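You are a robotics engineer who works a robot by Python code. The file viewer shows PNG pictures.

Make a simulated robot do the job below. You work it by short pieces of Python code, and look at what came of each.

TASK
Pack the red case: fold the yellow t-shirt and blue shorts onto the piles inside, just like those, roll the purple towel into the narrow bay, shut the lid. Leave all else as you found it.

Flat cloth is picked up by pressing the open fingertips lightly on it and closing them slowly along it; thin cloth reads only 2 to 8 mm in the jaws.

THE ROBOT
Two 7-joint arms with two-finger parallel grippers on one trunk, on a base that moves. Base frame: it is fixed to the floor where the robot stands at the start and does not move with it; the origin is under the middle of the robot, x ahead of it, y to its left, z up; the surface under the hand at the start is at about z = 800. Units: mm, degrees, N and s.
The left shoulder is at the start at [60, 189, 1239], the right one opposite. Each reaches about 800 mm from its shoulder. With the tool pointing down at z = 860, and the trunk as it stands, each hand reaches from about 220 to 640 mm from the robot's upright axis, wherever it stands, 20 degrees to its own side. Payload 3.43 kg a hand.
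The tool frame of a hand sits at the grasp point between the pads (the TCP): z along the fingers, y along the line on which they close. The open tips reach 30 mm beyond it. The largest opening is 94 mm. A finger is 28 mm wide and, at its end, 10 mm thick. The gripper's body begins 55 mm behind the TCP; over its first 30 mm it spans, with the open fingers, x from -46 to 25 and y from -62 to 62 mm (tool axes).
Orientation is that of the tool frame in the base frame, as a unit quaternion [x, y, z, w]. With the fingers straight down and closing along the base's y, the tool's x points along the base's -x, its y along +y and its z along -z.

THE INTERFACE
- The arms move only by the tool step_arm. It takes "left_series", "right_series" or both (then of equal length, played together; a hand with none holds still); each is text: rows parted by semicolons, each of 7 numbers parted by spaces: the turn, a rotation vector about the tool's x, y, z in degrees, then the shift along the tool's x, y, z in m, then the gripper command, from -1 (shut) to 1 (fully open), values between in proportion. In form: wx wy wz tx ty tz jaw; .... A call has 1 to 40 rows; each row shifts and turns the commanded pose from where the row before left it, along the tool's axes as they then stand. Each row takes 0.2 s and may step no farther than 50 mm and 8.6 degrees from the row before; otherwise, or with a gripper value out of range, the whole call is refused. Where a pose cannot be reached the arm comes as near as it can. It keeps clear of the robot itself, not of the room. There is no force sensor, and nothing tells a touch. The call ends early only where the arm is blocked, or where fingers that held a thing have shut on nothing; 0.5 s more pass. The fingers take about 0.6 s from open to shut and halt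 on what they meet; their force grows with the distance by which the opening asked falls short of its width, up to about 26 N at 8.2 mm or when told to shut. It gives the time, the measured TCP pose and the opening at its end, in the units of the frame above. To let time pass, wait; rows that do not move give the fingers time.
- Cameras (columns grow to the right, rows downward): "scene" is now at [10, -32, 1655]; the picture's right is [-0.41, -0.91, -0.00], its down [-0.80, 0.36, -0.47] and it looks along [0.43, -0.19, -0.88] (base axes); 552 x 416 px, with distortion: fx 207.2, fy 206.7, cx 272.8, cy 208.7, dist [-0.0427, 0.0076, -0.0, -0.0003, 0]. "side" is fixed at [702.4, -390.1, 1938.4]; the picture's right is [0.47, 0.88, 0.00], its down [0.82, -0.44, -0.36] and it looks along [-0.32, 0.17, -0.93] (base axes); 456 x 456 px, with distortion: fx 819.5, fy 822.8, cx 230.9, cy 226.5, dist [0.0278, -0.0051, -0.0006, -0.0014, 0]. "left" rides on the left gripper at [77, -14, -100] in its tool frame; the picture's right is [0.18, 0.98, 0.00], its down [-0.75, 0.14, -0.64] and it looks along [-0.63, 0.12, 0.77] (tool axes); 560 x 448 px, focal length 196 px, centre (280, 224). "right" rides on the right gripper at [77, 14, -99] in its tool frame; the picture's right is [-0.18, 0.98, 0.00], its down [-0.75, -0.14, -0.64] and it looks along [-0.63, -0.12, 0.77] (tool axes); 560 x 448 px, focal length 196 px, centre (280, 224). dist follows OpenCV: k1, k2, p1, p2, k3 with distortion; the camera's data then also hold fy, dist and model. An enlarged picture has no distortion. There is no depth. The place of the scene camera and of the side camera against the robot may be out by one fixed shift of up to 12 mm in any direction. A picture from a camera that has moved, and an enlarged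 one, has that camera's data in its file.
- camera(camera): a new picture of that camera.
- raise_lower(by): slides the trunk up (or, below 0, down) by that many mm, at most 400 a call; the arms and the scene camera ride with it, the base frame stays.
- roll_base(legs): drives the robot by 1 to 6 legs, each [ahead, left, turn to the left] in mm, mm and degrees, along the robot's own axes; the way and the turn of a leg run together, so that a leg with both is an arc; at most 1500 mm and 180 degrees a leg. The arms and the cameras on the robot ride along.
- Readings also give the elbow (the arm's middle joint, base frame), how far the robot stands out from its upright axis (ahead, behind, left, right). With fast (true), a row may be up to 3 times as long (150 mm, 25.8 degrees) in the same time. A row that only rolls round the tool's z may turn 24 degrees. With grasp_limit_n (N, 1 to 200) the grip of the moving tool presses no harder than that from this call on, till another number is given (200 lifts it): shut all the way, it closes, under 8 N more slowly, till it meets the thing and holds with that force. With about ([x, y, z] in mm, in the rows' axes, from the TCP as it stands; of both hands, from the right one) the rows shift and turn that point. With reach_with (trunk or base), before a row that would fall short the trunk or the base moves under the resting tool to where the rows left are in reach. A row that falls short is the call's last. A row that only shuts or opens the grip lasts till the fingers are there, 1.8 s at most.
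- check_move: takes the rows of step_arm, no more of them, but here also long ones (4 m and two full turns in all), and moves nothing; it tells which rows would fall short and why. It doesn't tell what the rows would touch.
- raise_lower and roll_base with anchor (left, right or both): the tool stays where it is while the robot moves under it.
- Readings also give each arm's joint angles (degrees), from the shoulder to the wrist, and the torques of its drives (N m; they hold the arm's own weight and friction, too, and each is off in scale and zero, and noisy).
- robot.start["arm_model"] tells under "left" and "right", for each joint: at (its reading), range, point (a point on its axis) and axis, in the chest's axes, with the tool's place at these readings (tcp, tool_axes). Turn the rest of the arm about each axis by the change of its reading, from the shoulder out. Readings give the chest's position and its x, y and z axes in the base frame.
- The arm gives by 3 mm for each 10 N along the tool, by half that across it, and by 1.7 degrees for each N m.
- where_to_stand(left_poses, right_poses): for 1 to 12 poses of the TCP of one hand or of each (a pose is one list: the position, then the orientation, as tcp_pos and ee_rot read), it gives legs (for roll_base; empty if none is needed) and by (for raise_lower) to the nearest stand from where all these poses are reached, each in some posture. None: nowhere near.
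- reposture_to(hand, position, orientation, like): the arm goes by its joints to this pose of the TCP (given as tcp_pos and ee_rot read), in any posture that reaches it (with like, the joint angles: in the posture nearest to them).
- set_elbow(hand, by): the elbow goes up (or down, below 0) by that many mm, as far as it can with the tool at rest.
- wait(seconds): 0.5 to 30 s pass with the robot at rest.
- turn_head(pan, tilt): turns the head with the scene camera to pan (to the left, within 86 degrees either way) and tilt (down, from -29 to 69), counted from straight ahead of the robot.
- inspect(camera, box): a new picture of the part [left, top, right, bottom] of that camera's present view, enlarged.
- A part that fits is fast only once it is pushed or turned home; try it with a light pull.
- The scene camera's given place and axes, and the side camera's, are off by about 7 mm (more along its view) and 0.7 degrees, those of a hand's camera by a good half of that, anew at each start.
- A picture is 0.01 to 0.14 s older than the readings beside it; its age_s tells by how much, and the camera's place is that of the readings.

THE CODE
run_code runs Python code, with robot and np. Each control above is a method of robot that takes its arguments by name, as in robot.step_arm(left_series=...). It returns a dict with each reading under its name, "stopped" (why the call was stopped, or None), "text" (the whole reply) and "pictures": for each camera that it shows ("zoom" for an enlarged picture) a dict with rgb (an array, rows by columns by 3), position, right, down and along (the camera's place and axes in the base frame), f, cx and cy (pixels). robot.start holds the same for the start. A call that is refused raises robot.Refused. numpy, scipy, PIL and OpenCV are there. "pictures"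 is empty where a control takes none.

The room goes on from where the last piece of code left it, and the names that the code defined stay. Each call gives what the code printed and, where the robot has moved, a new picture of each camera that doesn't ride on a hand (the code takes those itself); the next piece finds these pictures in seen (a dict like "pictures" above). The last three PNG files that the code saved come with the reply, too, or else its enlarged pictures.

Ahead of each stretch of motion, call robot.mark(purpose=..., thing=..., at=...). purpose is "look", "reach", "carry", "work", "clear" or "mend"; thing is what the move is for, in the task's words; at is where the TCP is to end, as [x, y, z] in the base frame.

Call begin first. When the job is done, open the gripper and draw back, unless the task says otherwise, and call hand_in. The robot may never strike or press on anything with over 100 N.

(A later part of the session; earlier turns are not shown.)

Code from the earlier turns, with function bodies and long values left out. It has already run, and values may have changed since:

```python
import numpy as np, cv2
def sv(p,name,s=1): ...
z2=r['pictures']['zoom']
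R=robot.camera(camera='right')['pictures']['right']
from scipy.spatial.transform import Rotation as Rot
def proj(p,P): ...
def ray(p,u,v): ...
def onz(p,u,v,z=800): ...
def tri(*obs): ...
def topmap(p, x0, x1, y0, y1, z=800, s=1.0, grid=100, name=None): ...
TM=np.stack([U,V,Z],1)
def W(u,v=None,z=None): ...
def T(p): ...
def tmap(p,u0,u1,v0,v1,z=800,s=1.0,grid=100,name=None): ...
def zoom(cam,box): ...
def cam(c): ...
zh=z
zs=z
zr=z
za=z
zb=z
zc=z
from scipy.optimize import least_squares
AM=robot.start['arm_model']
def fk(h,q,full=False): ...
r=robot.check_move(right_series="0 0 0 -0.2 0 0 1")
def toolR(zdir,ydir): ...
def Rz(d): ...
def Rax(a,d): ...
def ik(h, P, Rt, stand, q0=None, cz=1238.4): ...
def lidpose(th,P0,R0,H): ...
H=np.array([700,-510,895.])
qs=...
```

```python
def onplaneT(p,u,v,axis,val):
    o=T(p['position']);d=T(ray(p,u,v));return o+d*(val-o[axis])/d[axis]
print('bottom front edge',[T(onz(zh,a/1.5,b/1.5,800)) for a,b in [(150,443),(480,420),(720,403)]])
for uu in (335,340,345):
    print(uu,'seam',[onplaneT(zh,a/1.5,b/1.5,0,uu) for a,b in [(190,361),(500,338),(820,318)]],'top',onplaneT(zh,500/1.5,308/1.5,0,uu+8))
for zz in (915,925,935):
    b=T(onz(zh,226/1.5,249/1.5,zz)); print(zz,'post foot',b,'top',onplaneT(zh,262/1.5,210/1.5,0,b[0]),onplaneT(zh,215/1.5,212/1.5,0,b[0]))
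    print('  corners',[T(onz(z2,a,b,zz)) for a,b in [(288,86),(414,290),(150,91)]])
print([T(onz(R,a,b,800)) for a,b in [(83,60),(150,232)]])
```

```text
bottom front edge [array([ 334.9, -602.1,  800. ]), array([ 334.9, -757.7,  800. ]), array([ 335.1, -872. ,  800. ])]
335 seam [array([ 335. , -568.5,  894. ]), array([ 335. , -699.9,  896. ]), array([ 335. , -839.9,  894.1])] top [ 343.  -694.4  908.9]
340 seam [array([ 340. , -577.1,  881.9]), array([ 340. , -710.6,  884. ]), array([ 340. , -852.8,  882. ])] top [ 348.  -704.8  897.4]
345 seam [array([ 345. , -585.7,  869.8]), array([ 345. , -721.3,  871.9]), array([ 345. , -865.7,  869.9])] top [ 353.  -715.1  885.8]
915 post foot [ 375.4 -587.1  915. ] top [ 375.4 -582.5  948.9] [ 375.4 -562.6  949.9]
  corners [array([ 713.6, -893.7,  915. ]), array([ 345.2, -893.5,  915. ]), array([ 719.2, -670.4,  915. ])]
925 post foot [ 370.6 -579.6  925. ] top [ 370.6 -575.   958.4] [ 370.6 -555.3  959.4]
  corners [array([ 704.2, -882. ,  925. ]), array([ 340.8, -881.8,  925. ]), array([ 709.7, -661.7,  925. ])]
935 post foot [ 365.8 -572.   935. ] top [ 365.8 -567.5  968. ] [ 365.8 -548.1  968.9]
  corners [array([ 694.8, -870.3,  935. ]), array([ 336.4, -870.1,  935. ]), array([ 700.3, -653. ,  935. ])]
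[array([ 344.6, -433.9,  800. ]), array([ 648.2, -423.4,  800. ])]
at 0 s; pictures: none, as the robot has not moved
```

```python
H=np.array([710,-510,895.])
for stand in [(230,-160,-45),(220,-165,-50),(200,-165,-60)]:
  for lean in (55,65,75):
    R0=toolR([0,-np.sin(np.radians(lean)),-np.cos(np.radians(lean))],[1,0,0]); P0=np.array([373,-510,948.])
    q=None;out=[]
    for th in (0,25,50,75,90,100,110):
        P,Rt=lidpose(th,P0,R0,H); q,e=ik('left',P,Rt,stand,q); out.append(round(e))
        if th==0:qs=q
    print(stand,lean,out,qs,q)
```

```text
(230, -160, -45) 55 [0, 0, 0, 0, 0, 7, 44] [-51.8  45.6  36.3 105.1   6.2 -61.8   0.9] [ 19.8  90.3 -12.3  37.1 -79.8 -93.9 170. ]
(230, -160, -45) 65 [0, 0, 0, 0, 0, 0, 22] [-52.2  49.   41.7 100.6   6.7 -76.1   1.5] [ 19.8  87.8 -12.3  40.9 -80.  -88.6 170. ]
(230, -160, -45) 75 [0, 0, 0, 0, 0, 0, 0] [-52.6  54.1  45.4  94.7   7.3 -88.9   1.9] [ 19.7  83.6 -11.5  46.2 -80.3 -82.6 170. ]
(220, -165, -50) 55 [0, 0, 0, 0, 0, 2, 41] [-46.7  43.6  39.8 107.1   6.  -65.3   1.3] [ 26.6  89.9 -12.3  37.9 -81.  -96.4 170. ]
(220, -165, -50) 65 [0, 0, 0, 0, 0, 0, 18] [-47.2  47.2  45.4 102.1   6.6 -79.5   1.9] [ 26.8  87.3 -12.3  41.9 -81.2 -91.1 170. ]
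(220, -165, -50) 75 [0, 0, 0, 0, 0, 0, 0] [-47.6  52.5  49.2  95.8   7.4 -92.2   2.3] [ 26.7  78.1  -4.4  46.8 -81.  -84.7 168. ]
(200, -165, -60) 55 [0, 0, 0, 0, 0, 0, 39] [-35.3  40.4  46.1 109.5   4.6 -70.8   1.5] [ 39.9  89.5 -12.3  38.7 -82.6 -99.7 170. ]
(200, -165, -60) 65 [0, 0, 0, 0, 0, 0, 16] [-35.8  44.3  52.  103.7   5.3 -84.9   2. ] [ 40.1  86.8 -12.3  42.9 -83.  -94.4 170. ]
(200, -165, -60) 75 [0, 0, 0, 0, 0, 0, 0] [-36.2  50.1  55.8  96.8   6.  -97.5   2.4] [ 40.2  76.5  -3.2  48.4 -82.8 -87.8 167.2]
at 0 s; pictures: none, as the robot has not moved
```

```python
ST=dict(robot.start)
def upd(r):
    for k,v in r.items():
        if k not in('pictures',): ST[k]=v
    if r.get('stopped'): print('STOPPED:',r['stopped'])
    return r
def stand():
    x,y,h=ST['robot x, y, heading']; p=T([x,y,0]); return (p[0],p[1],h+20)
def leg_to(u,v,hd):
    x,y,h=ST['robot x, y, heading']; d=Rz(-h)@(W(u,v,0)-np.array([x,y,0])); th=np.radians(hd-20-h)
    if abs(th)<1e-4: return [float(d[0]),float(d[1]),0.0]
    S_=np.sin(th)/th;C=(1-np.cos(th))/th;det=S_*S_+C*C
    return [float((S_*d[0]+C*d[1])/det),float((-C*d[0]+S_*d[1])/det),float(np.degrees(th))]
def pose(h): return T(ST[h+'_tcp_pos']),TM.T@Rot.from_quat(ST[h+'_ee_rot']).as_matrix()
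def status():
    print('t',ST['t'],'stand',np.array(stand()),'chest z',ST['chest position'][2])
    for h in('left','right'):
        p,r=pose(h); print(h,p,'z',np.round(r[:,2],2).tolist(),'y',np.round(r[:,1],2).tolist(),'w',ST[h+'_gripper_width'],'q',ST[h+'_joint angles'])
def mark(purpose,thing,at): robot.mark(purpose=purpose,thing=thing,at=[float(a) for a in W(at)])
lg=leg_to(220,-160,-50); print(lg)
mark('reach','lid of the red case',[520,-515,1032])
r=upd(robot.roll_base(legs=[lg])); print(r['text']); status()
```

```text
[270.54402722995326, -105.85319949843098, -69.9]
STOPPED: stopped in leg 1: the robot was blocked (the scanner: something stands in the base's way); the commanded pose is now the measured one
t: 6.9
left_tcp_pos: [442.3, -454.3, 1032.2]
left_ee_rot: [0.384, 0.923, 0.005, -0.002]
left_gripper_width: 94.1
left_joint angles: [-27.1, 43.9, 4.1, 95.0, -0.3, 37.4, 27.2]
left_joint torques: [-0.6, -14.09, -9.46, -3.85, -0.07, 0.0, -0.16]
left_elbow: [383.1, -273.1, 1433.1]
right_tcp_pos: [134.8, -538.9, 1030.0]
right_ee_rot: [0.378, 0.926, 0.0, 0.001]
right_gripper_width: 94.1
right_joint angles: [23.0, 13.0, 26.6, 128.4, 0.3, 11.7, -23.9]
right_joint torques: [0.6, -8.35, -6.46, -1.98, 0.03, -0.05, -0.05]
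right_elbow: [100.1, -454.0, 1494.0]
trunk travel left (down, up): [-811.0, 179.0]
robot x, y, heading: [129.0, -125.3, -44.8]
stands out: [510.0, 260.0, 280.0, 350.0]
chest position: [130.0, -128.0, 1238.4]
chest axes: [[0.7085, -0.7057, -0.0015], [0.7057, 0.7085, 0.001], [0.0004, -0.0017, 1.0]]
head pan, tilt: [-24.2, 61.8]
stopped in leg 1: the robot was blocked (the scanner: something stands in the base's way); the commanded pose is now the measured one
t 6.9 stand [164.1 -73.6 -24.8] chest z 1238.4
left [ 571.  -275.6 1032.2] z [-0.0, 0.01, -1.0] y [0.43, 0.9, 0.01] w 94.1 q [-27.1, 43.9, 4.1, 95.0, -0.3, 37.4, 27.2]
right [ 311.  -460.3 1030. ] z [0.0, -0.0, -1.0] y [0.41, 0.91, 0.0] w 94.1 q [23.0, 13.0, 26.6, 128.4, 0.3, 11.7, -23.9]
at 7 s; pictures: scene, side
```

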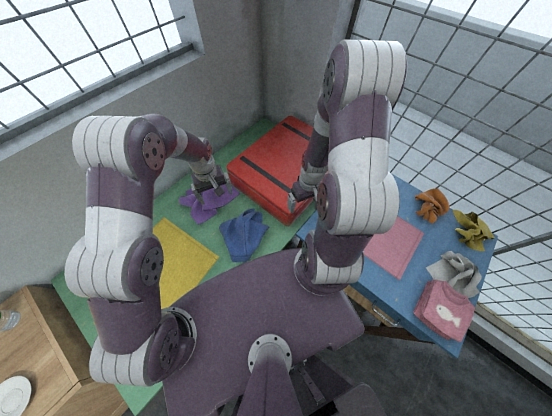

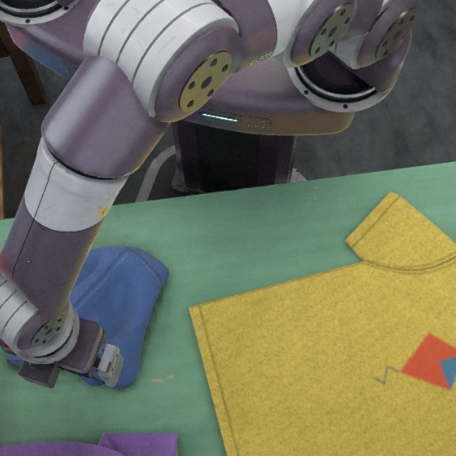

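```python
L=cam('left');R=cam('right');SC=cam('scene')
sv(L,'a.png',1.8);sv(R,'b.png',1.8)
z=zoom('scene',[170,100,350,280]); sv(z,'c.png',1.8); zc=z
```

```text
at 7 s; pictures: a.png, b.png, c.png
```

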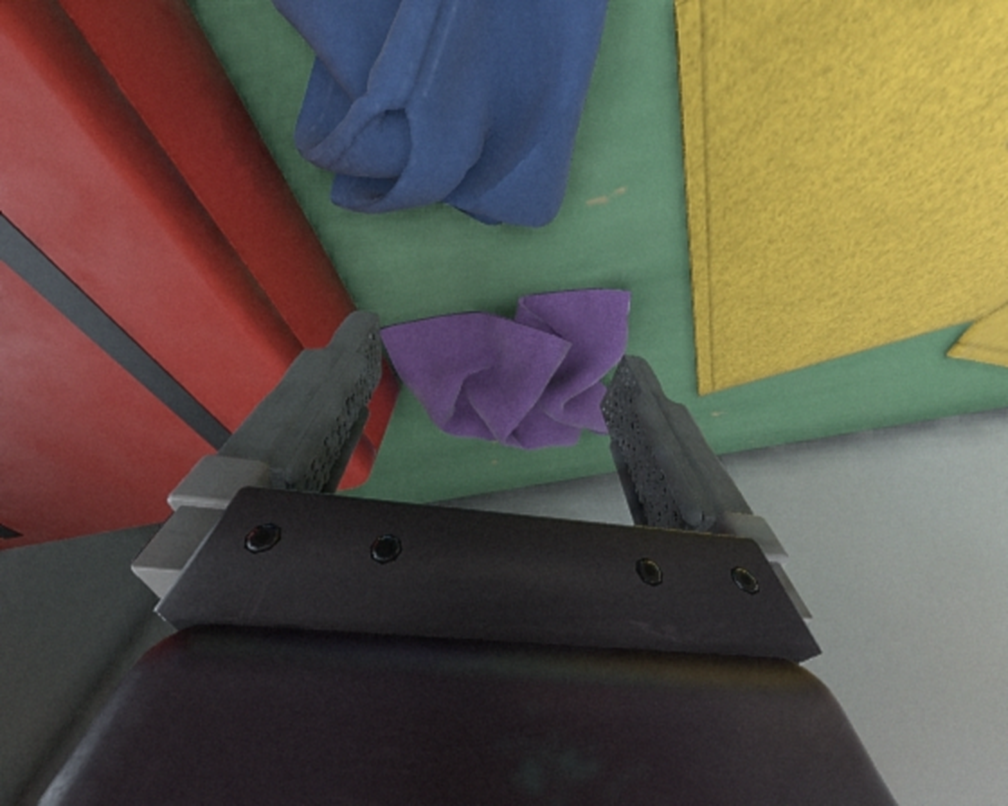

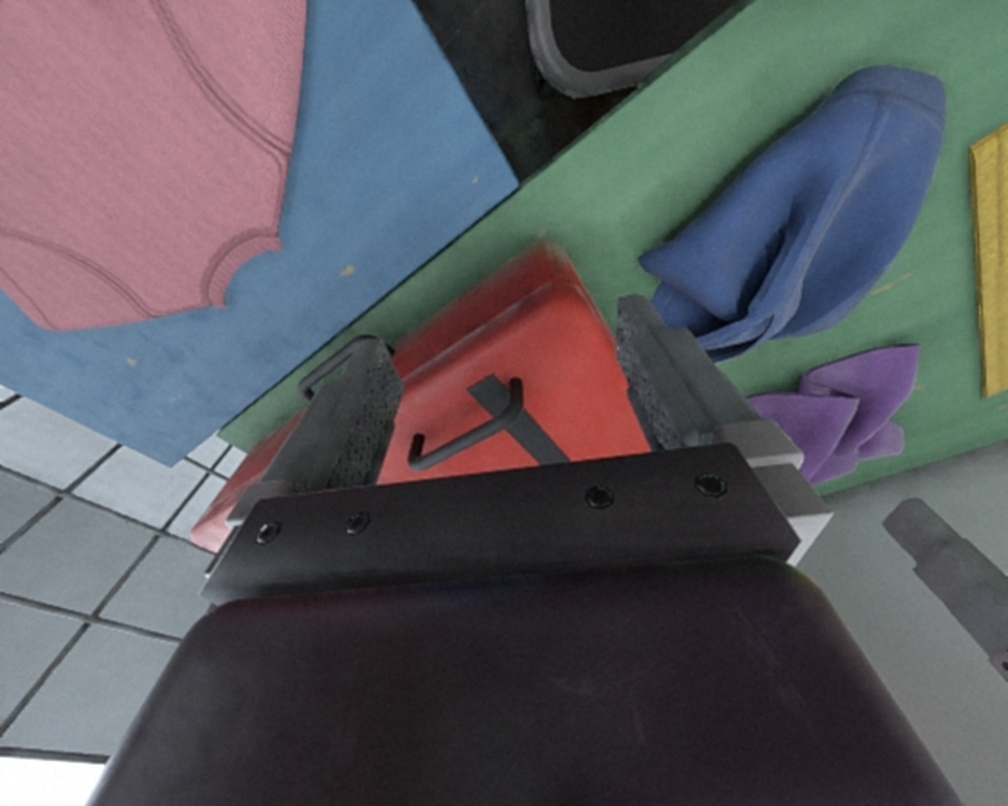

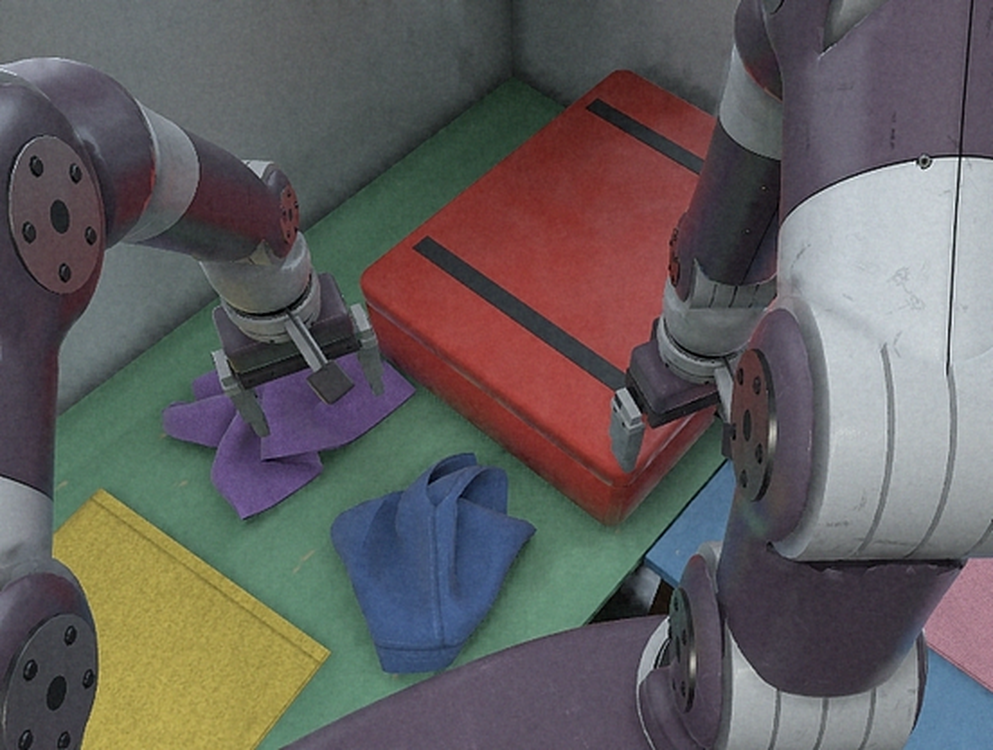

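```python
z=zoom('right',[200,120,360,280]); sv(z,'a.png',1.8); zr=z
z=zoom('scene',[215,105,335,225]); sv(z,'b.png',1.8); zs2=z
z=zoom('scene',[400,240,500,350]); sv(z,'c.png',1.5)
print('rail',T(onz(za,560/1.6,240/1.6,200)))
```

```text
rail [430.9 192.6 200. ]
at 7 s; pictures: a.png, b.png, c.png
```

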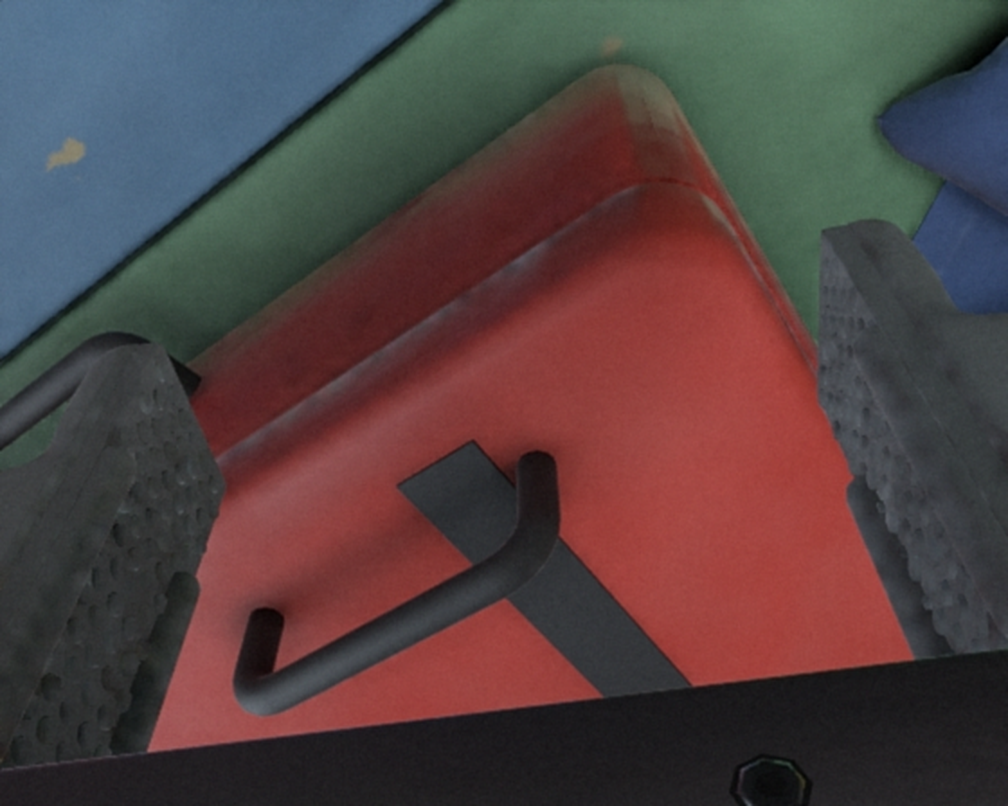

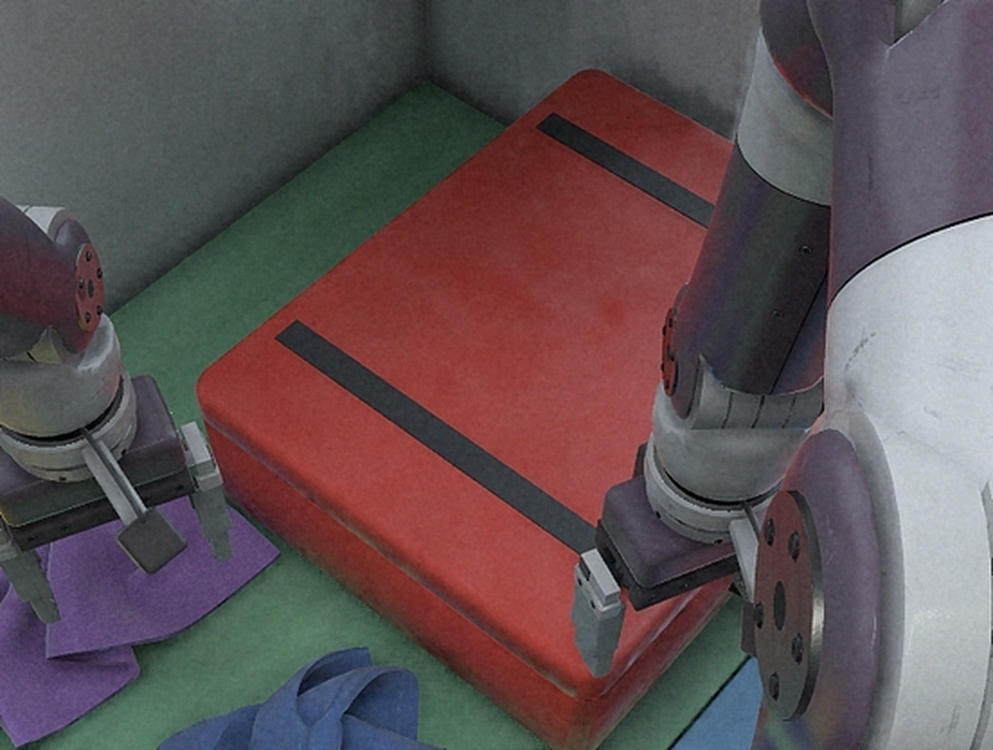

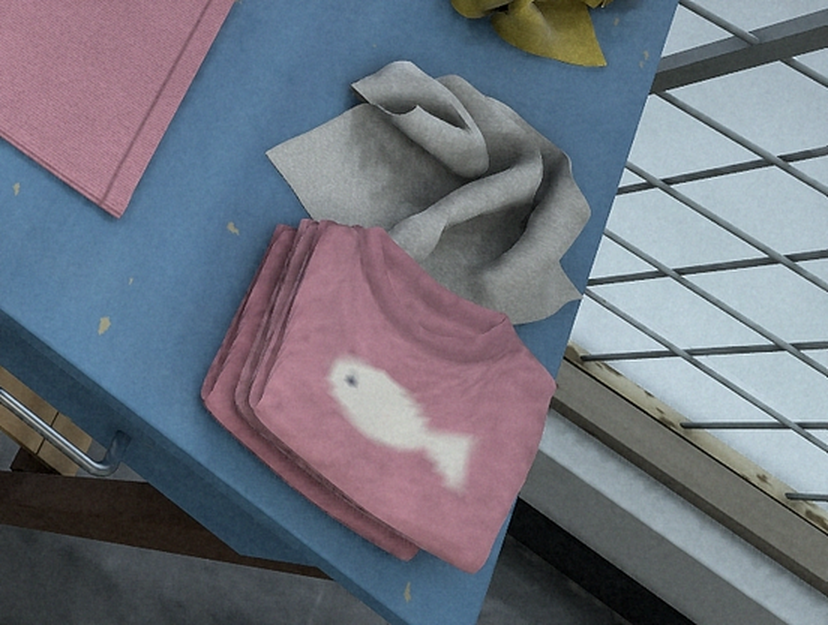

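```python
k=1.8
X,e=tri((zr,266/k,619/k),(zh,226/1.5,247/1.5)); print('right post foot',T(X),e)
X,e=tri((zr,256/k,694/k),(zh,259/1.5,211/1.5)); print('right bend',T(X),e)
X,e=tri((zs2,537/k,126/k),(z2,237,95));print('strap far end',T(X),e)
X,e=tri((zs2,552/k,113/k),(z2,253,94));print('strap far end2',T(X),e)
for zz in (915,920,925,930):
    a=T(onz(zr,266/k,619/k,zz));b=T(onz(zr,537/k,465/k,zz)); print(zz,'feet',a,b,'bar',onplaneT(zr,300/k,684/k,0,a[0]),onplaneT(zr,480/k,587/k,0,b[0]))
print('bottom',[T(onz(zr,a/k,b/k,800)) for a,b in [(200,362),(420,197),(590,75),(680,110),(815,350)]])
print('seam',[T(onz(zr,a/k,b/k,895)) for a,b in [(230,458),(420,328),(610,202),(730,228),(815,385)]])
print('diam',np.linalg.norm(onz(zr,385/k,617/k,955)-onz(zr,402/k,649/k,955)))
_=tmap(zs2,300,780,-930,-380,z=922,s=1.8,grid=50,name='a.png')
_=tmap(L,300,950,-600,100,z=800,s=1.4,grid=50,name='b.png')
```

```text
right post foot [ 344.6 -542.3  978.7] [2.9, 2.9]
right bend [ 353.3 -551.4  989.8] [2.5, 2.5]
strap far end [ 759.9 -873.3  850.5] [0.8, 0.8]
strap far end2 [ 759.7 -898.   851.2] [1.6, 1.6]
915 feet [ 384.7 -600.5  915. ] [ 383.3 -498.9  915. ] bar [ 384.7 -578.6  952. ] [ 383.3 -517.2  951.7]
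920 feet [ 381.5 -596.2  920. ] [ 380.2 -496.9  920. ] bar [ 381.5 -574.8  956.1] [ 380.2 -514.8  955.9]
925 feet [ 378.2 -591.8  925. ] [ 377. -495.  925.] bar [ 378.2 -571.   960.3] [ 377.  -512.4  960. ]
930 feet [ 375.  -587.5  930. ] [ 373.8 -493.   930. ] bar [ 375.  -567.2  964.4] [ 373.8 -510.   964.2]
bottom [array([ 341.5, -622.5,  800. ]), array([ 338.7, -513.4,  800. ]), array([ 338.4, -445.1,  800. ]), array([ 364.1, -426.9,  800. ]), array([ 471.7, -426.9,  800. ])]
seam [array([ 342.2, -579.3,  895. ]), array([ 340.4, -507.1,  895. ]), array([ 339.8, -447.8,  895. ]), array([ 362.5, -426.8,  895. ]), array([ 417.3, -428. ,  895. ])]
diam 12.283499451614091
at 7 s; pictures: a.png, b.png
```

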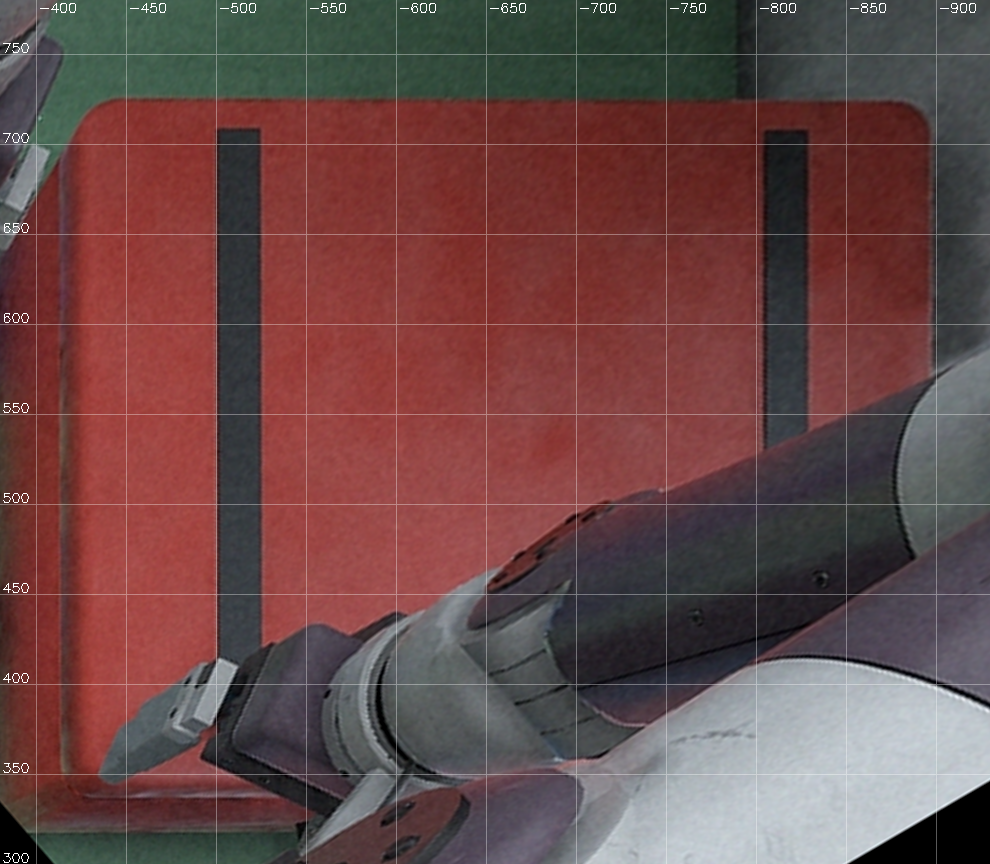

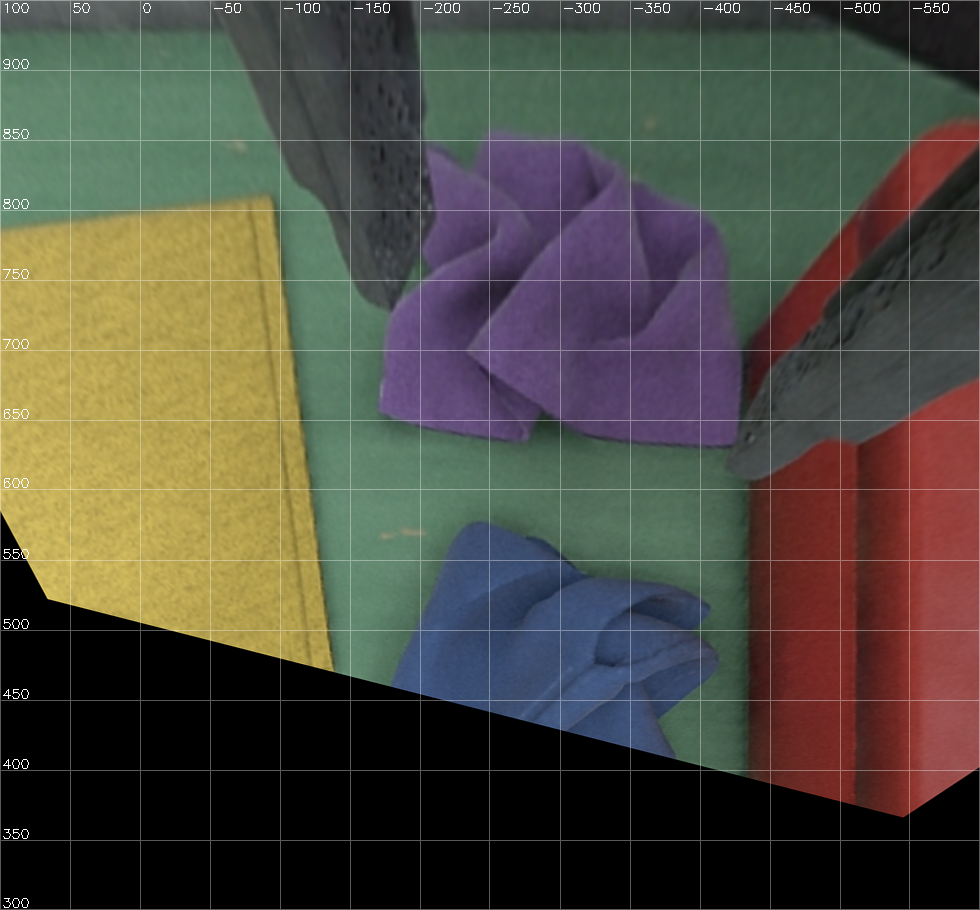

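```python
BASEPTS=np.array([[228,130],[215,165],[170,200],[120,207],[-170,205],[-228,130]]);BASEPTS=np.vstack([BASEPTS,BASEPTS*[1,-1]])
def base_ext(hd):
    P=BASEPTS@Rz(hd)[:2,:2].T; return P[:,0].max(),P[:,1].min(),P[:,1].max()
print('now',164+base_ext(-24.8)[0])
H=np.array([727,-510,893.])
for hd,v in [(-25,-175),(-45,-175),(-60,-175),(-75,-175),(-90,-175)]:
  u=420-base_ext(hd)[0]; st=(u,v,hd)
  for lean in (70,80,88):
    R0=toolR([0,-np.sin(np.radians(lean)),-np.cos(np.radians(lean))],[1,0,0]); P0=np.array([380,-500,950.])
    q=None;out=[]
    for th in (0,25,50,75,90,95,100,105):
        P,Rt=lidpose(th,P0,R0,H); q,e=ik('left',P,Rt,st,q); out.append(round(e))
        if th==0:qs=q
    print(np.array(st),lean,out,qs,q)
```

```text
now 428.3817514881946
[ 155.4 -175.   -25. ] 70 [0, 0, 0, 0, 26, 46, 66, 86] [-46.9  54.   37.8  93.8 -17.6 -75.2  -1.7] [  0.5  89.4 -12.3  31.  -77.2 -70.8 170. ]
[ 155.4 -175.   -25. ] 80 [0, 0, 0, 0, 2, 22, 43, 63] [-46.3  59.5  40.4  87.8 -18.4 -87.2  -2.4] [ -0.1  88.2 -12.3  32.2 -76.8 -65.  170. ]
[ 155.4 -175.   -25. ] 88 [0, 0, 0, 0, 0, 3, 24, 46] [-46.1  64.8  41.1  82.3 -18.9 -95.7  -2.6] [ -0.8  87.  -12.3  33.6 -76.5 -60.  170. ]
[ 151.3 -175.   -45. ] 70 [0, 0, 0, 0, 0, 7, 28, 48] [-31.7  48.2  49.3  98.3 -12.5 -85.2  -3.6] [ 24.4  87.4 -12.3  35.4 -81.  -81.8 170. ]
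[ 151.3 -175.   -45. ] 80 [0, 0, 0, 0, 0, 0, 4, 25] [-31.2  54.2  52.1  91.3 -13.7 -97.1  -4.2] [ 24.1  85.1 -12.3  38.6 -80.9 -76.2 170. ]
[ 151.3 -175.   -45. ] 88 [0, 0, 0, 0, 0, 0, 0, 8] [ -31.    60.    52.8   85.4  -14.5 -105.4   -4.5] [ 23.7  82.5 -12.3  42.4 -80.8 -71.1 170. ]
[ 161.8 -175.   -60. ] 70 [0, 0, 0, 0, 0, 0, 0, 20] [-22.1  44.2  59.5 100.3  -7.5 -93.7  -3.2] [ 43.1  85.3 -12.3  39.7 -84.6 -90.7 170. ]
[ 161.8 -175.   -60. ] 80 [0, 0, 0, 0, 0, 0, 0, 0] [ -21.6   51.    62.3   92.5   -8.5 -105.4   -3.8] [ 43.1  76.9  -4.2  42.7 -84.6 -84.5 168.9]
[ 161.8 -175.   -60. ] 88 [0, 0, 0, 0, 0, 0, 0, 0] [ -21.5   56.2   64.4   84.7   -9.3 -113.    -4. ] [ 42.5  65.5   2.1  56.2 -80.9 -77.4 160.1]
[ 182.8 -175.   -75. ] 70 [0, 0, 0, 0, 0, 0, 0, 0] [ -15.6   41.6   69.8  100.9    0.6 -102.3    0.3] [ 62.3  76.7  -4.2  45.2 -88.7 -98.2 166.9]
[ 182.8 -175.   -75. ] 80 [0, 0, 0, 0, 0, 0, 0, 0] [ -15.6   48.1   73.9   91.1    0.7 -113.     0.3] [ 62.5  63.3   3.6  60.5 -86.3 -89.3 157.3]
[ 182.8 -175.   -75. ] 88 [0, 0, 0, 0, 0, 0, 0, 0] [ -15.6   43.4   91.9   69.8    0.7 -113.     0.3] [ 62.2  51.7  15.9  63.9 -82.4 -82.2 152.8]
[ 213. -175.  -90.] 70 [0, 0, 0, 0, 0, 0, 0, 0] [ -17.2   42.6   77.   101.4   17.1 -109.2   11.8] [  82.1   66.5    0.5   60.2  -93.  -102.2  157. ]
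[ 213. -175.  -90.] 80 [0, 0, 0, 0, 0, 0, 0, 0] [ -19.4   40.2   92.4   82.4   20.9 -113.    11.9] [ 82.6  53.8  12.1  67.5 -89.8 -93.4 151.3]
[ 213. -175.  -90.] 88 [13, 0, 0, 0, 0, 0, 0, 0] [ -32.7   45.6   93.    74.5   38.9 -113.    19.9] [ 82.6  44.9  20.   72.3 -85.7 -86.6 147.5]
at 7 s; pictures: none, as the robot has not moved
```

```python
def leg_between(a,b):
    d=Rz(-a[2])[:2,:2]@(np.array(b[:2],float)-np.array(a[:2],float)); th=np.radians(b[2]-a[2])
    if abs(th)<1e-4: return [float(d[0]),float(d[1]),0.0]
    S_=np.sin(th)/th;C=(1-np.cos(th))/th;det=S_*S_+C*C
    return [float((S_*d[0]+C*d[1])/det),float((-C*d[0]+S_*d[1])/det),float(np.degrees(th))]
def simlegs(a,legs):
    p=np.array(a[:2],float);h=a[2];out=[]
    for l in legs:
        for i in range(50):
            p=p+Rz(h+l[2]/100)[:2,:2]@np.array(l[:2])/50;h+=l[2]/50
            e=base_ext(h);out.append((p[0]+e[0],p[1]+e[1],p[1]+e[2]))
    out=np.array(out);return 'umax %.0f vmin %.0f vmax %.0f'%(out[:,0].max(),out[:,1].min(),out[:,2].max()),p,h
def drive(*goals,dry=False,**kw):
    a=stand();legs=[]
    for g in goals: legs.append(leg_between(a,g));a=g
    print(simlegs(stand(),legs))
    if dry: return
    r=upd(robot.roll_base(legs=legs,**kw)); status(); return r
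mark('reach','lid of the red case',[370,-575,1032])
r=drive((141,-105,-35),(152,-178,-60))
```

```text
('umax 428 vmin -447 vmax 183', array([ 152., -178.]), -60.00000000000003)
t 9.7 stand [ 154.  -178.6  -60.2] chest z 1238.3
left [ 366.1 -580.1 1031.9] z [0.0, 0.01, -1.0] y [0.87, 0.49, 0.01] w 94.1 q [-27.1, 44.0, 4.1, 94.9, -0.3, 37.5, 27.2]
right [  47.  -579.6 1029.5] z [0.0, -0.0, -1.0] y [0.86, 0.5, 0.0] w 94.1 q [23.1, 13.0, 26.6, 128.4, 0.3, 11.7, -23.9]
at 10 s; pictures: scene, side
```

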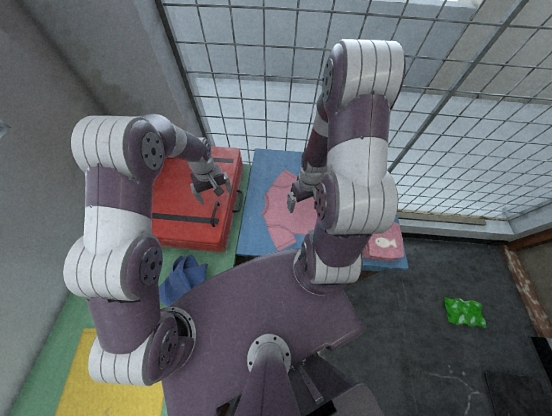

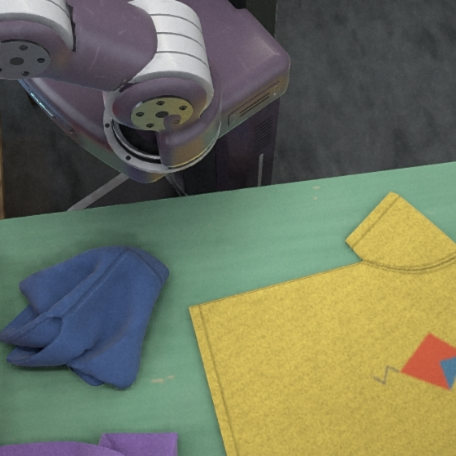

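```python
L=cam('left'); sv(L,'a.png',1.6)
zl=zoom('left',[280,20,460,200]); sv(zl,'b.png',1.8)
zc=zoom('scene',[185,185,255,255]); sv(zc,'c.png',1.8)
print(T(L['position']))
```

```text
[ 314.6 -521.2 1131. ]
at 10 s; pictures: a.png, b.png, c.png
```

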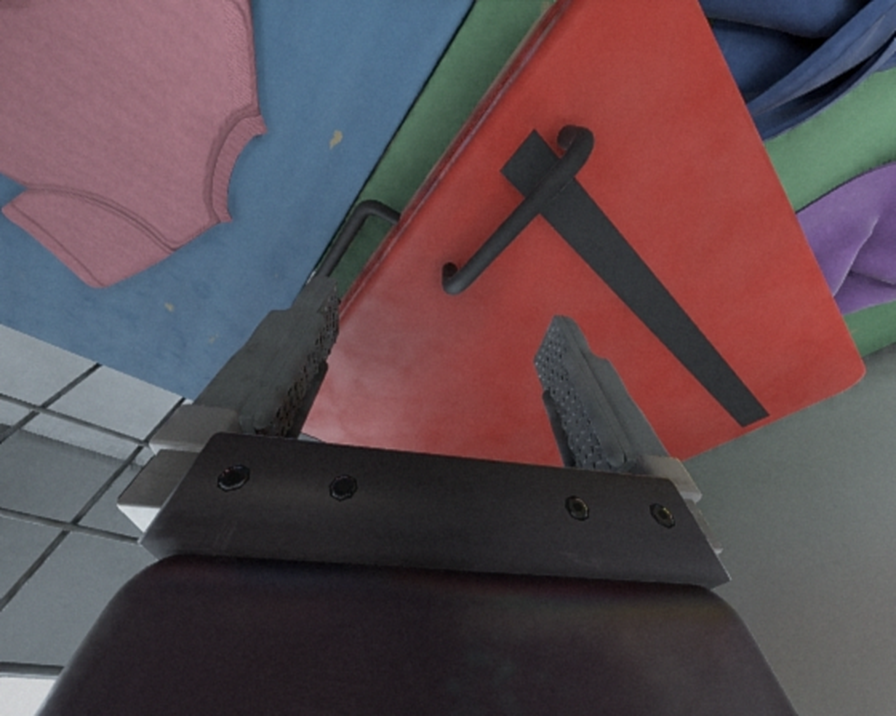

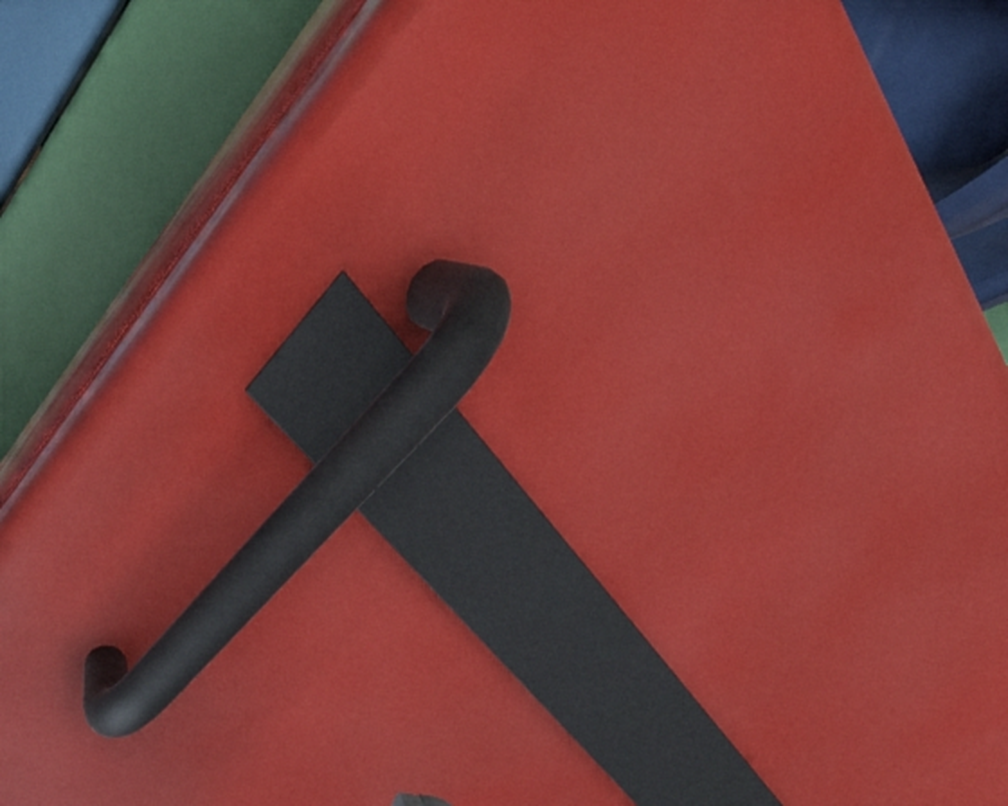

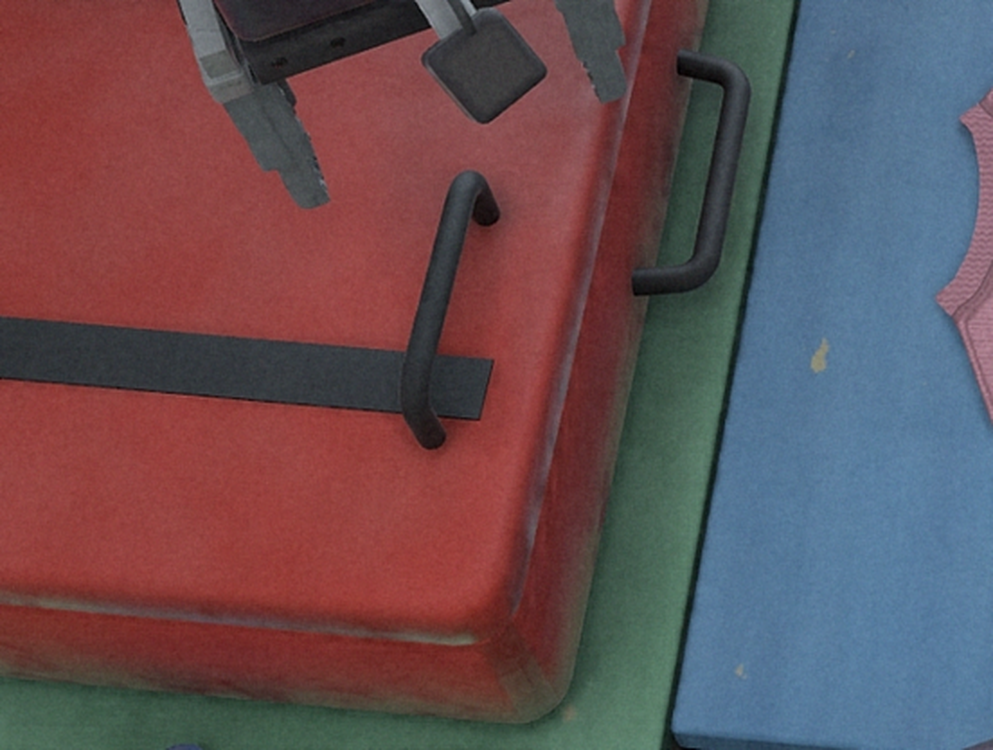

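```python
k=1.8
for nm,o in [('strap c1',[(zl,343/k,271/k),(zr,473/k,440/k),(zc,481/k,420/k)]),('strap c2',[(zl,246/k,389/k),(zr,397/k,487/k),(zc,493/k,360/k)]),
  ('left foot',[(zl,436/k,296/k),(zr,537/k,465/k),(zc,432/k,436/k)]),('right foot',[(zl,106/k,662/k),(zr,266/k,619/k),(zc,486/k,214/k)])]:
    X,e=tri(*o);X2,e2=tri(*o[:2]);print(nm,T(X),e,T(X2),e2)
for zz in (915,920,925):
    a=T(onz(zl,436/k,296/k,zz));b=T(onz(zl,106/k,662/k,zz));print(zz,a,b,onplaneT(zl,400/k,420/k,0,a[0]),onplaneT(zl,170/k,665/k,0,b[0]), 'far corner',T(onz(L,862/1.6,372/1.6,zz)),'strap end',T(onz(L,769/1.6,414/1.6,zz)),T(onz(L,742/1.6,427/1.6,zz)),'back edge',T(onz(L,720/1.6,446/1.6,zz)),T(onz(L,820/1.6,401/1.6,zz)))
```

```text
strap c1 [ 361.  -500.8  931.3] [2.9, 3.1, 5.8] [ 357.5 -500.6  932.2] [0.4, 0.4]
strap c2 [ 361.6 -525.2  931. ] [3.4, 2.9, 6.1] [ 357.8 -525.   932.4] [0.1, 0.1]
left foot [ 377.3 -492.6  930.5] [2.9, 3.3, 5.8] [ 373.5 -492.   931.8] [0.8, 0.8]
right foot [ 378.  -586.7  929.4] [3.7, 2.9, 6.3] [ 373.3 -585.4  932.5] [0.1, 0.1]
915 [ 379.3 -489.1  915. ] [ 378.4 -591.2  915. ] [ 379.3 -509.8  949.9] [ 378.4 -570.8  952.2] far corner [ 743.9 -419.5  915. ] strap end [ 744.9 -497.   915. ] [ 746.8 -523.9  915. ] back edge [ 766.  -554.2  915. ] [ 762.4 -456.2  915. ]
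920 [ 377.8 -489.8  920. ] [ 376.9 -589.6  920. ] [ 377.8 -510.1  954.1] [ 376.9 -569.7  956.3] far corner [ 734.  -421.9  920. ] strap end [ 734.9 -497.6  920. ] [ 736.7 -523.8  920. ] back edge [ 755.6 -553.4  920. ] [ 752.1 -457.7  920. ]
925 [ 376.3 -490.6  925. ] [ 375.4 -587.9  925. ] [ 376.3 -510.4  958.3] [ 375.4 -568.5  960.5] far corner [ 724.  -424.2  925. ] strap end [ 724.9 -498.1  925. ] [ 726.7 -523.8  925. ] back edge [ 745.1 -552.6  925. ] [ 741.7 -459.3  925. ]
at 10 s; pictures: none, as the robot has not moved
```

```python
from scipy.interpolate import PchipInterpolator
from scipy.spatial.transform import Slerp
CMD={};JAW={'left':1.0,'right':1.0}
def sync(hs=('left','right')):
    for h in hs: CMD[h]=pose(h)
sync()
def jw(mm): return float(np.clip(mm/47.0-1,-1,1))
def ang(A,B): return np.degrees(Rot.from_matrix(A.T@B).magnitude())
def plan(wps,step=35,dstep=7.5,ease=True,start=None):
    """wps: {hand:[(P,R or None,jaw or None),...]} equal lengths; smooth curve through them"""
    hs=list(wps);n=len(wps[hs[0]]);K={}
    for h in hs:
        P0,R0,j0=(CMD[h][0],CMD[h][1],JAW[h]) if start is None else start[h]
        Ps=[np.array(P0,float)];Rs=[R0];Js=[j0]
        for w in wps[h]:
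            w=list(w)+[None]*(3-len(w))
            Ps.append(Ps[-1] if w[0] is None else np.array(w[0],float));Rs.append(Rs[-1] if w[1] is None else w[1]);Js.append(Js[-1] if w[2] is None else w[2])
        K[h]=(np.array(Ps),Rs,np.array(Js,float))
    d=[max(max(np.linalg.norm(K[h][0][i+1]-K[h][0][i])/step,ang(K[h][1][i],K[h][1][i+1])/dstep,1e-3) for h in hs) for i in range(n)]
    s=np.r_[0,np.cumsum(d)];F={}
    for h in hs: F[h]=(PchipInterpolator(s,K[h][0]) if n>1 else (lambda x,h=h:K[h][0][0]+np.outer(x/s[-1],K[h][0][1]-K[h][0][0])),Slerp(s,Rot.from_matrix(np.array(K[h][1]))))
    ss=np.linspace(0,s[-1],800);c=np.zeros(799)
    for h in hs:
        P=F[h][0](ss);Rr=F[h][1](ss)
        c=np.maximum(c,np.maximum(np.linalg.norm(np.diff(P,axis=0),axis=1)/step,np.degrees((Rr[:-1].inv()*Rr[1:]).magnitude())/dstep))
    C=np.r_[0,np.cumsum(c+1e-9)];N=max(1,int(np.ceil(C[-1]+(1.2 if ease else 0))))
    w=np.ones(N)
    if ease and N>2: w[0]=0.5;w[-1]=0.3
    t=np.interp(np.cumsum(w)/w.sum()*C[-1],C,ss);t[-1]=s[-1];t=np.clip(t,0,s[-1])
    return {h:list(zip(F[h][0](t),F[h][1](t).as_matrix(),np.interp(t,s,K[h][2]))) for h in hs}
def cat(*pl):
    return {h:sum([p[h] for p in pl],[]) for h in pl[0]}
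def endof(pl): return {h:pl[h][-1] for h in pl}
def rows(h,seq,start=None):
    P,Rm=CMD[h] if start is None else start;out=[]
    for p,r,j in seq:
        w=np.degrees(Rot.from_matrix(Rm.T@r).as_rotvec());t=Rm.T@(p-P)/1000
        out.append('%.4f %.4f %.4f %.6f %.6f %.6f %.4f'%(*w,*t,np.clip(j,-1,1)));P,Rm=p,r
    return '; '.join(out)
def check(pl):
    q={h:(s if len(s)<=40 else [s[i] for i in np.linspace(0,len(s)-1,40).astype(int)]) for h,s in pl.items()}
    t=robot.check_move(**{h+'_series':rows(h,s) for h,s in q.items()})['text'];print(len(next(iter(pl.values()))),'rows:',t);return t.startswith('every row')
def play(pl,quiet=False,**kw):
    n=len(next(iter(pl.values())))
    for i in range(0,n,40):
        ch={h:s[i:i+40] for h,s in pl.items()}
        r=upd(robot.step_arm(**{h+'_series':rows(h,s) for h,s in ch.items()},**kw))
        if r.get('stopped'):
            print(r['text']);sync()
            for h,s in ch.items(): JAW[h]=s[-1][2]
            raise RuntimeError('stopped')
        for h,s in ch.items(): CMD[h]=(s[-1][0],s[-1][1]);JAW[h]=s[-1][2]
    if not quiet:
        for h in pl:
            p,rr=pose(h);print(h,'at',p,'err',p-CMD[h][0],'ang %.1f'%ang(rr,CMD[h][1]),'w',ST[h+'_gripper_width'],'q',ST[h+'_joint angles'],'t',ST['t'])
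    return r
def go(wps,chk=True,step=35,dstep=7.5,**kw):
    pl=plan(wps,step,dstep)
    if chk and not check(pl): raise RuntimeError('not reachable')
    return play(pl,**kw)
def grip(j,hs,**kw):
    return play({h:[(CMD[h][0],CMD[h][1],j)] for h in hs},**kw)
lean=70
RH0=toolR([0,-np.sin(np.radians(lean)),-np.cos(np.radians(lean))],[1,0,0]); PH0=np.array([374.5,-503,961.])
pre=PH0-RH0[:,2]*50
Rmid=Slerp([0,1],Rot.from_matrix([CMD['left'][1],RH0]))(0.6).as_matrix()
pl=plan({'left':[([373,-490,1015],Rmid,jw(70)),(pre,RH0,jw(55))]})
if check(pl):
    mark('reach','lid of the red case',pre); play(pl)
    L=cam('left');sv(L,'a.png',1.6); zc=zoom('scene',[165,185,255,275]); sv(zc,'b.png',1.6)
```

```text
12 rows: left hand would fall short: row 7, 8, 9, 10, 11 (row 7: joint 2, 7 at its end (1 is at the shoulder); short by 13.0 mm and 7.0 degrees; the last pose is in reach with the trunk moved by 50.0 mm; with reach_with the robot looks for a place from which the rows are in reach)
at 10 s; pictures: scene, side
```

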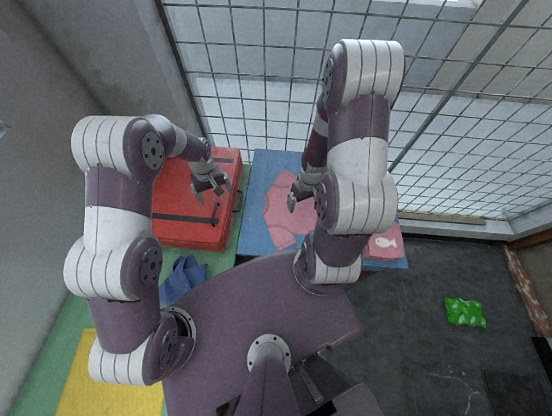

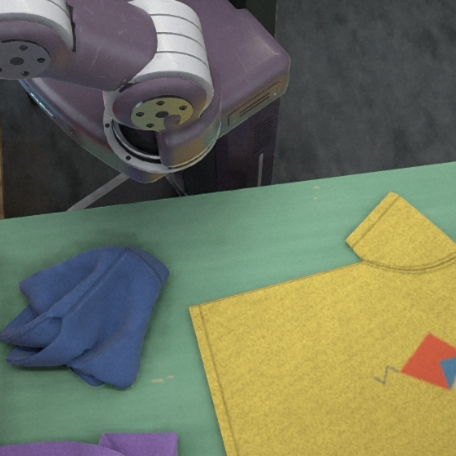

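```python
H=np.array([730,-503,895.])
def lidseq(t0,t1,P0,R0,j,dth=4.5):
    N=int(np.ceil(abs(t1-t0)/dth+1.2));w=np.ones(N);w[0]=.5;w[-1]=.3
    return [(*lidpose(t,P0,R0,H),j) for t in t0+(t1-t0)*np.cumsum(w)/w.sum()]
for lean in (55,62,70):
    RH0=toolR([0,-np.sin(np.radians(lean)),-np.cos(np.radians(lean))],[1,0,0]); PH0=np.array([374.5,-506,962.])
    Rmid=Slerp([0,1],Rot.from_matrix([CMD['left'][1],RH0]))(0.75).as_matrix()
    pl=plan({'left':[([373,-525,1010],Rmid,jw(70)),(PH0,RH0,jw(55))]})
    print(lean);check(pl)
    check(cat(pl,{'left':lidseq(0,100,PH0,RH0,-1)}))
```

```text
55
10 rows: left hand would fall short: row 7, 8, 9, 10 (row 7: joint 2, 5, 7 at its end (1 is at the shoulder); short by 9.0 mm and 6.0 degrees; another posture of the arm reaches the last pose; with reach_with the robot looks for a place from which the rows are in reach)
34 rows: left hand would fall short: row 7, 8, 9, 10, 11, 12, 13, 14, 15, 32, 33, 34 (row 7: joint 2, 5, 7 at its end (1 is at the shoulder); short by 9.0 mm and 6.0 degrees; no clear posture reaches the last pose from here; it does with the base 141.0 mm ahead and 141.0 to the left; with reach_with the robot looks for a place from which the rows are in reach)
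62
11 rows: left hand would fall short: row 7, 8, 9, 10 (row 7: joint 2 at its end (1 is at the shoulder); short by 7.0 mm and 6.0 degrees; another posture of the arm reaches the last pose; with reach_with the robot looks for a place from which the rows are in reach)
35 rows: left hand would fall short: row 7, 8, 9, 10, 12, 13, 14, 15, 16, 17, 18, 19 (row 7: joint 2 at its end (1 is at the shoulder); short by 7.0 mm and 6.0 degrees; no clear posture reaches the last pose from here; it does with the base 71.0 mm ahead and 71.0 to the left; it does with the tool turned by [5.0, -2.0, 30.0] degrees about the base axes; with reach_with the robot looks for a place from which the rows are in reach)
70
12 rows: left hand would fall short: row 7, 8, 9, 10, 11, 12 (row 7: joint 2, 7 at its end (1 is at the shoulder); short by 4.0 mm and 3.0 degrees; another posture of the arm reaches the last pose; with reach_with the robot looks for a place from which the rows are in reach)
36 rows: left hand would fall short: row 7, 8, 9, 10, 11, 12, 13, 14, 15, 16, 17, 18, 19, 20, 21, 22, 23 (row 7: joint 2, 7 at its end (1 is at the shoulder); short by 4.0 mm and 3.0 degrees; no clear posture reaches the last pose from here; it does with the base 100.0 mm ahead and 0.0 to the left; it does with the tool turned by [19.0, -15.0, 17.0] degrees about the base axes; with reach_with the robot looks for a place from which the rows are in reach)
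at 10 s; pictures: scene, side
```

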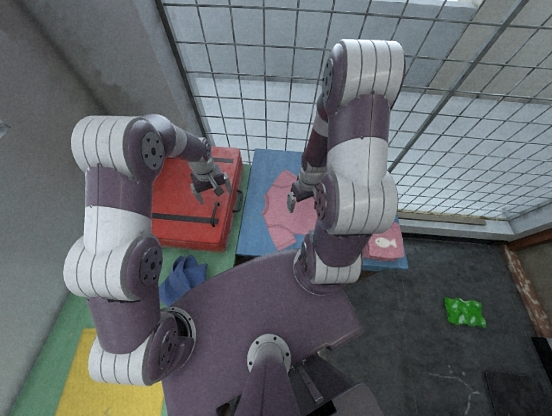

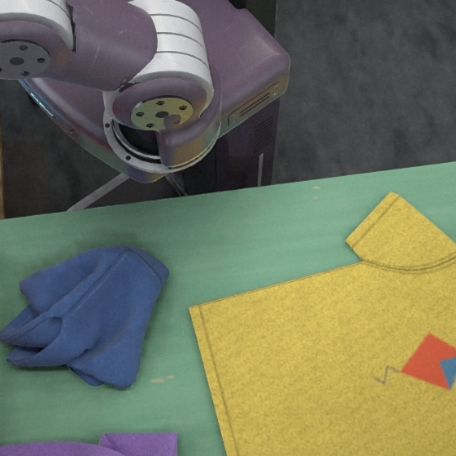

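```python
def chestT():
    return T(ST['chest position']),TM.T@np.array(ST['chest axes']).T
def fkT(h,q):
    c,Rc=chestT();p,r=fk(h,q);return c+Rc@p,Rc@Rot.from_matrix(r).as_matrix()
def ikT(h,P,Rt,q0=None):
    return ik(h,P,Rt,stand(),ST[h+'_joint angles'] if q0 is None else q0,ST['chest position'][2])
def jpath(h,P,Rt,q1=None,n=8,jaw=None):
    q0=np.array(ST[h+'_joint angles']);q,e=ikT(h,P,Rt,q1)
    p0,r0=fkT(h,q0);p1,r1=fkT(h,q);out=[]
    for s in np.linspace(0,1,n+1)[1:]:
        p,r=fkT(h,q0+(q-q0)*s);p=p+(CMD[h][0]-p0)*(1-s)+(P-p1)*s
        out.append((p,r if s<1 else Rt,None if jaw is None else JAW[h]+(jaw-JAW[h])*s))
    return out,q,e
def leanR(lean): return toolR([0,-np.sin(np.radians(lean)),-np.cos(np.radians(lean))],[1,0,0])
for lean in (55,65,75):
    RH0=leanR(lean); PH0=np.array([374.5,-500,962.])
    wp,q,e=jpath('left',PH0+[0,-8,42],RH0,[-22,44,50,100,-7,-80,0],jaw=jw(55)); print(lean,q,e,np.array([w[0] for w in wp])[:,1:].T)
    pl=plan({'left':wp+[(PH0,RH0,jw(55))]})
    check(pl)
    seq=lidseq(0,110,PH0,RH0,-1,5)
    check(cat(pl,{'left':seq}))
```

```text
55 [-22.4  27.2  46.  119.9  -6.5 -67.9  -1.8] 0.00131153252887833 [[-581.3 -579.6 -575.  -567.4 -556.9 -543.4 -527.1 -508. ]
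 [1009.9  993.   981.4  975.2  974.5  979.1  989.  1004. ]]
11 rows: every row is in reach
35 rows: left hand would fall short: row 30, 31, 32, 33, 34, 35 (row 30: joint 7 at its end (1 is at the shoulder); short by 3.0 mm and 0.0 degrees; no clear posture reaches the last pose from here; it does with the base 141.0 mm ahead and 141.0 to the left; with reach_with the robot looks for a place from which the rows are in reach)
65 [-21.7  31.4  52.1 115.4  -7.4 -83.7  -2.7] 0.0006406033546289679 [[-585.6 -587.1 -584.6 -577.8 -566.7 -551.3 -531.7 -508. ]
 [1004.   982.9  968.9  962.   962.2  969.5  983.6 1004. ]]
13 rows: every row is in reach
37 rows: left hand would fall short: row 34, 35, 36, 37 (row 34: joint 7 at its end (1 is at the shoulder); short by 28.0 mm and 4.0 degrees; no clear posture reaches the last pose from here; it does with the base 141.0 mm ahead and 141.0 to the left; with reach_with the robot looks for a place from which the rows are in reach)
75 [-21.1  36.7  57.6 108.7  -8.5 -97.6  -3.4] 0.000734104336892379 [[-591.  -596.7 -596.9 -591.2 -579.5 -561.7 -537.8 -508. ]
 [ 998.5  973.5  957.3  949.9  951.3  961.1  978.9 1004. ]]
14 rows: every row is in reach
38 rows: left hand would fall short: row 36, 37, 38 (row 36: joint 7 at its end (1 is at the shoulder); short by 22.0 mm and 3.0 degrees; no clear posture reaches the last pose from here; it does with the base 71.0 mm ahead and 71.0 to the left; it does with the tool turned by [10.0, -3.0, 28.0] degrees about the base axes; with reach_with the robot looks for a place from which the rows are in reach)
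at 10 s; pictures: scene, side
```

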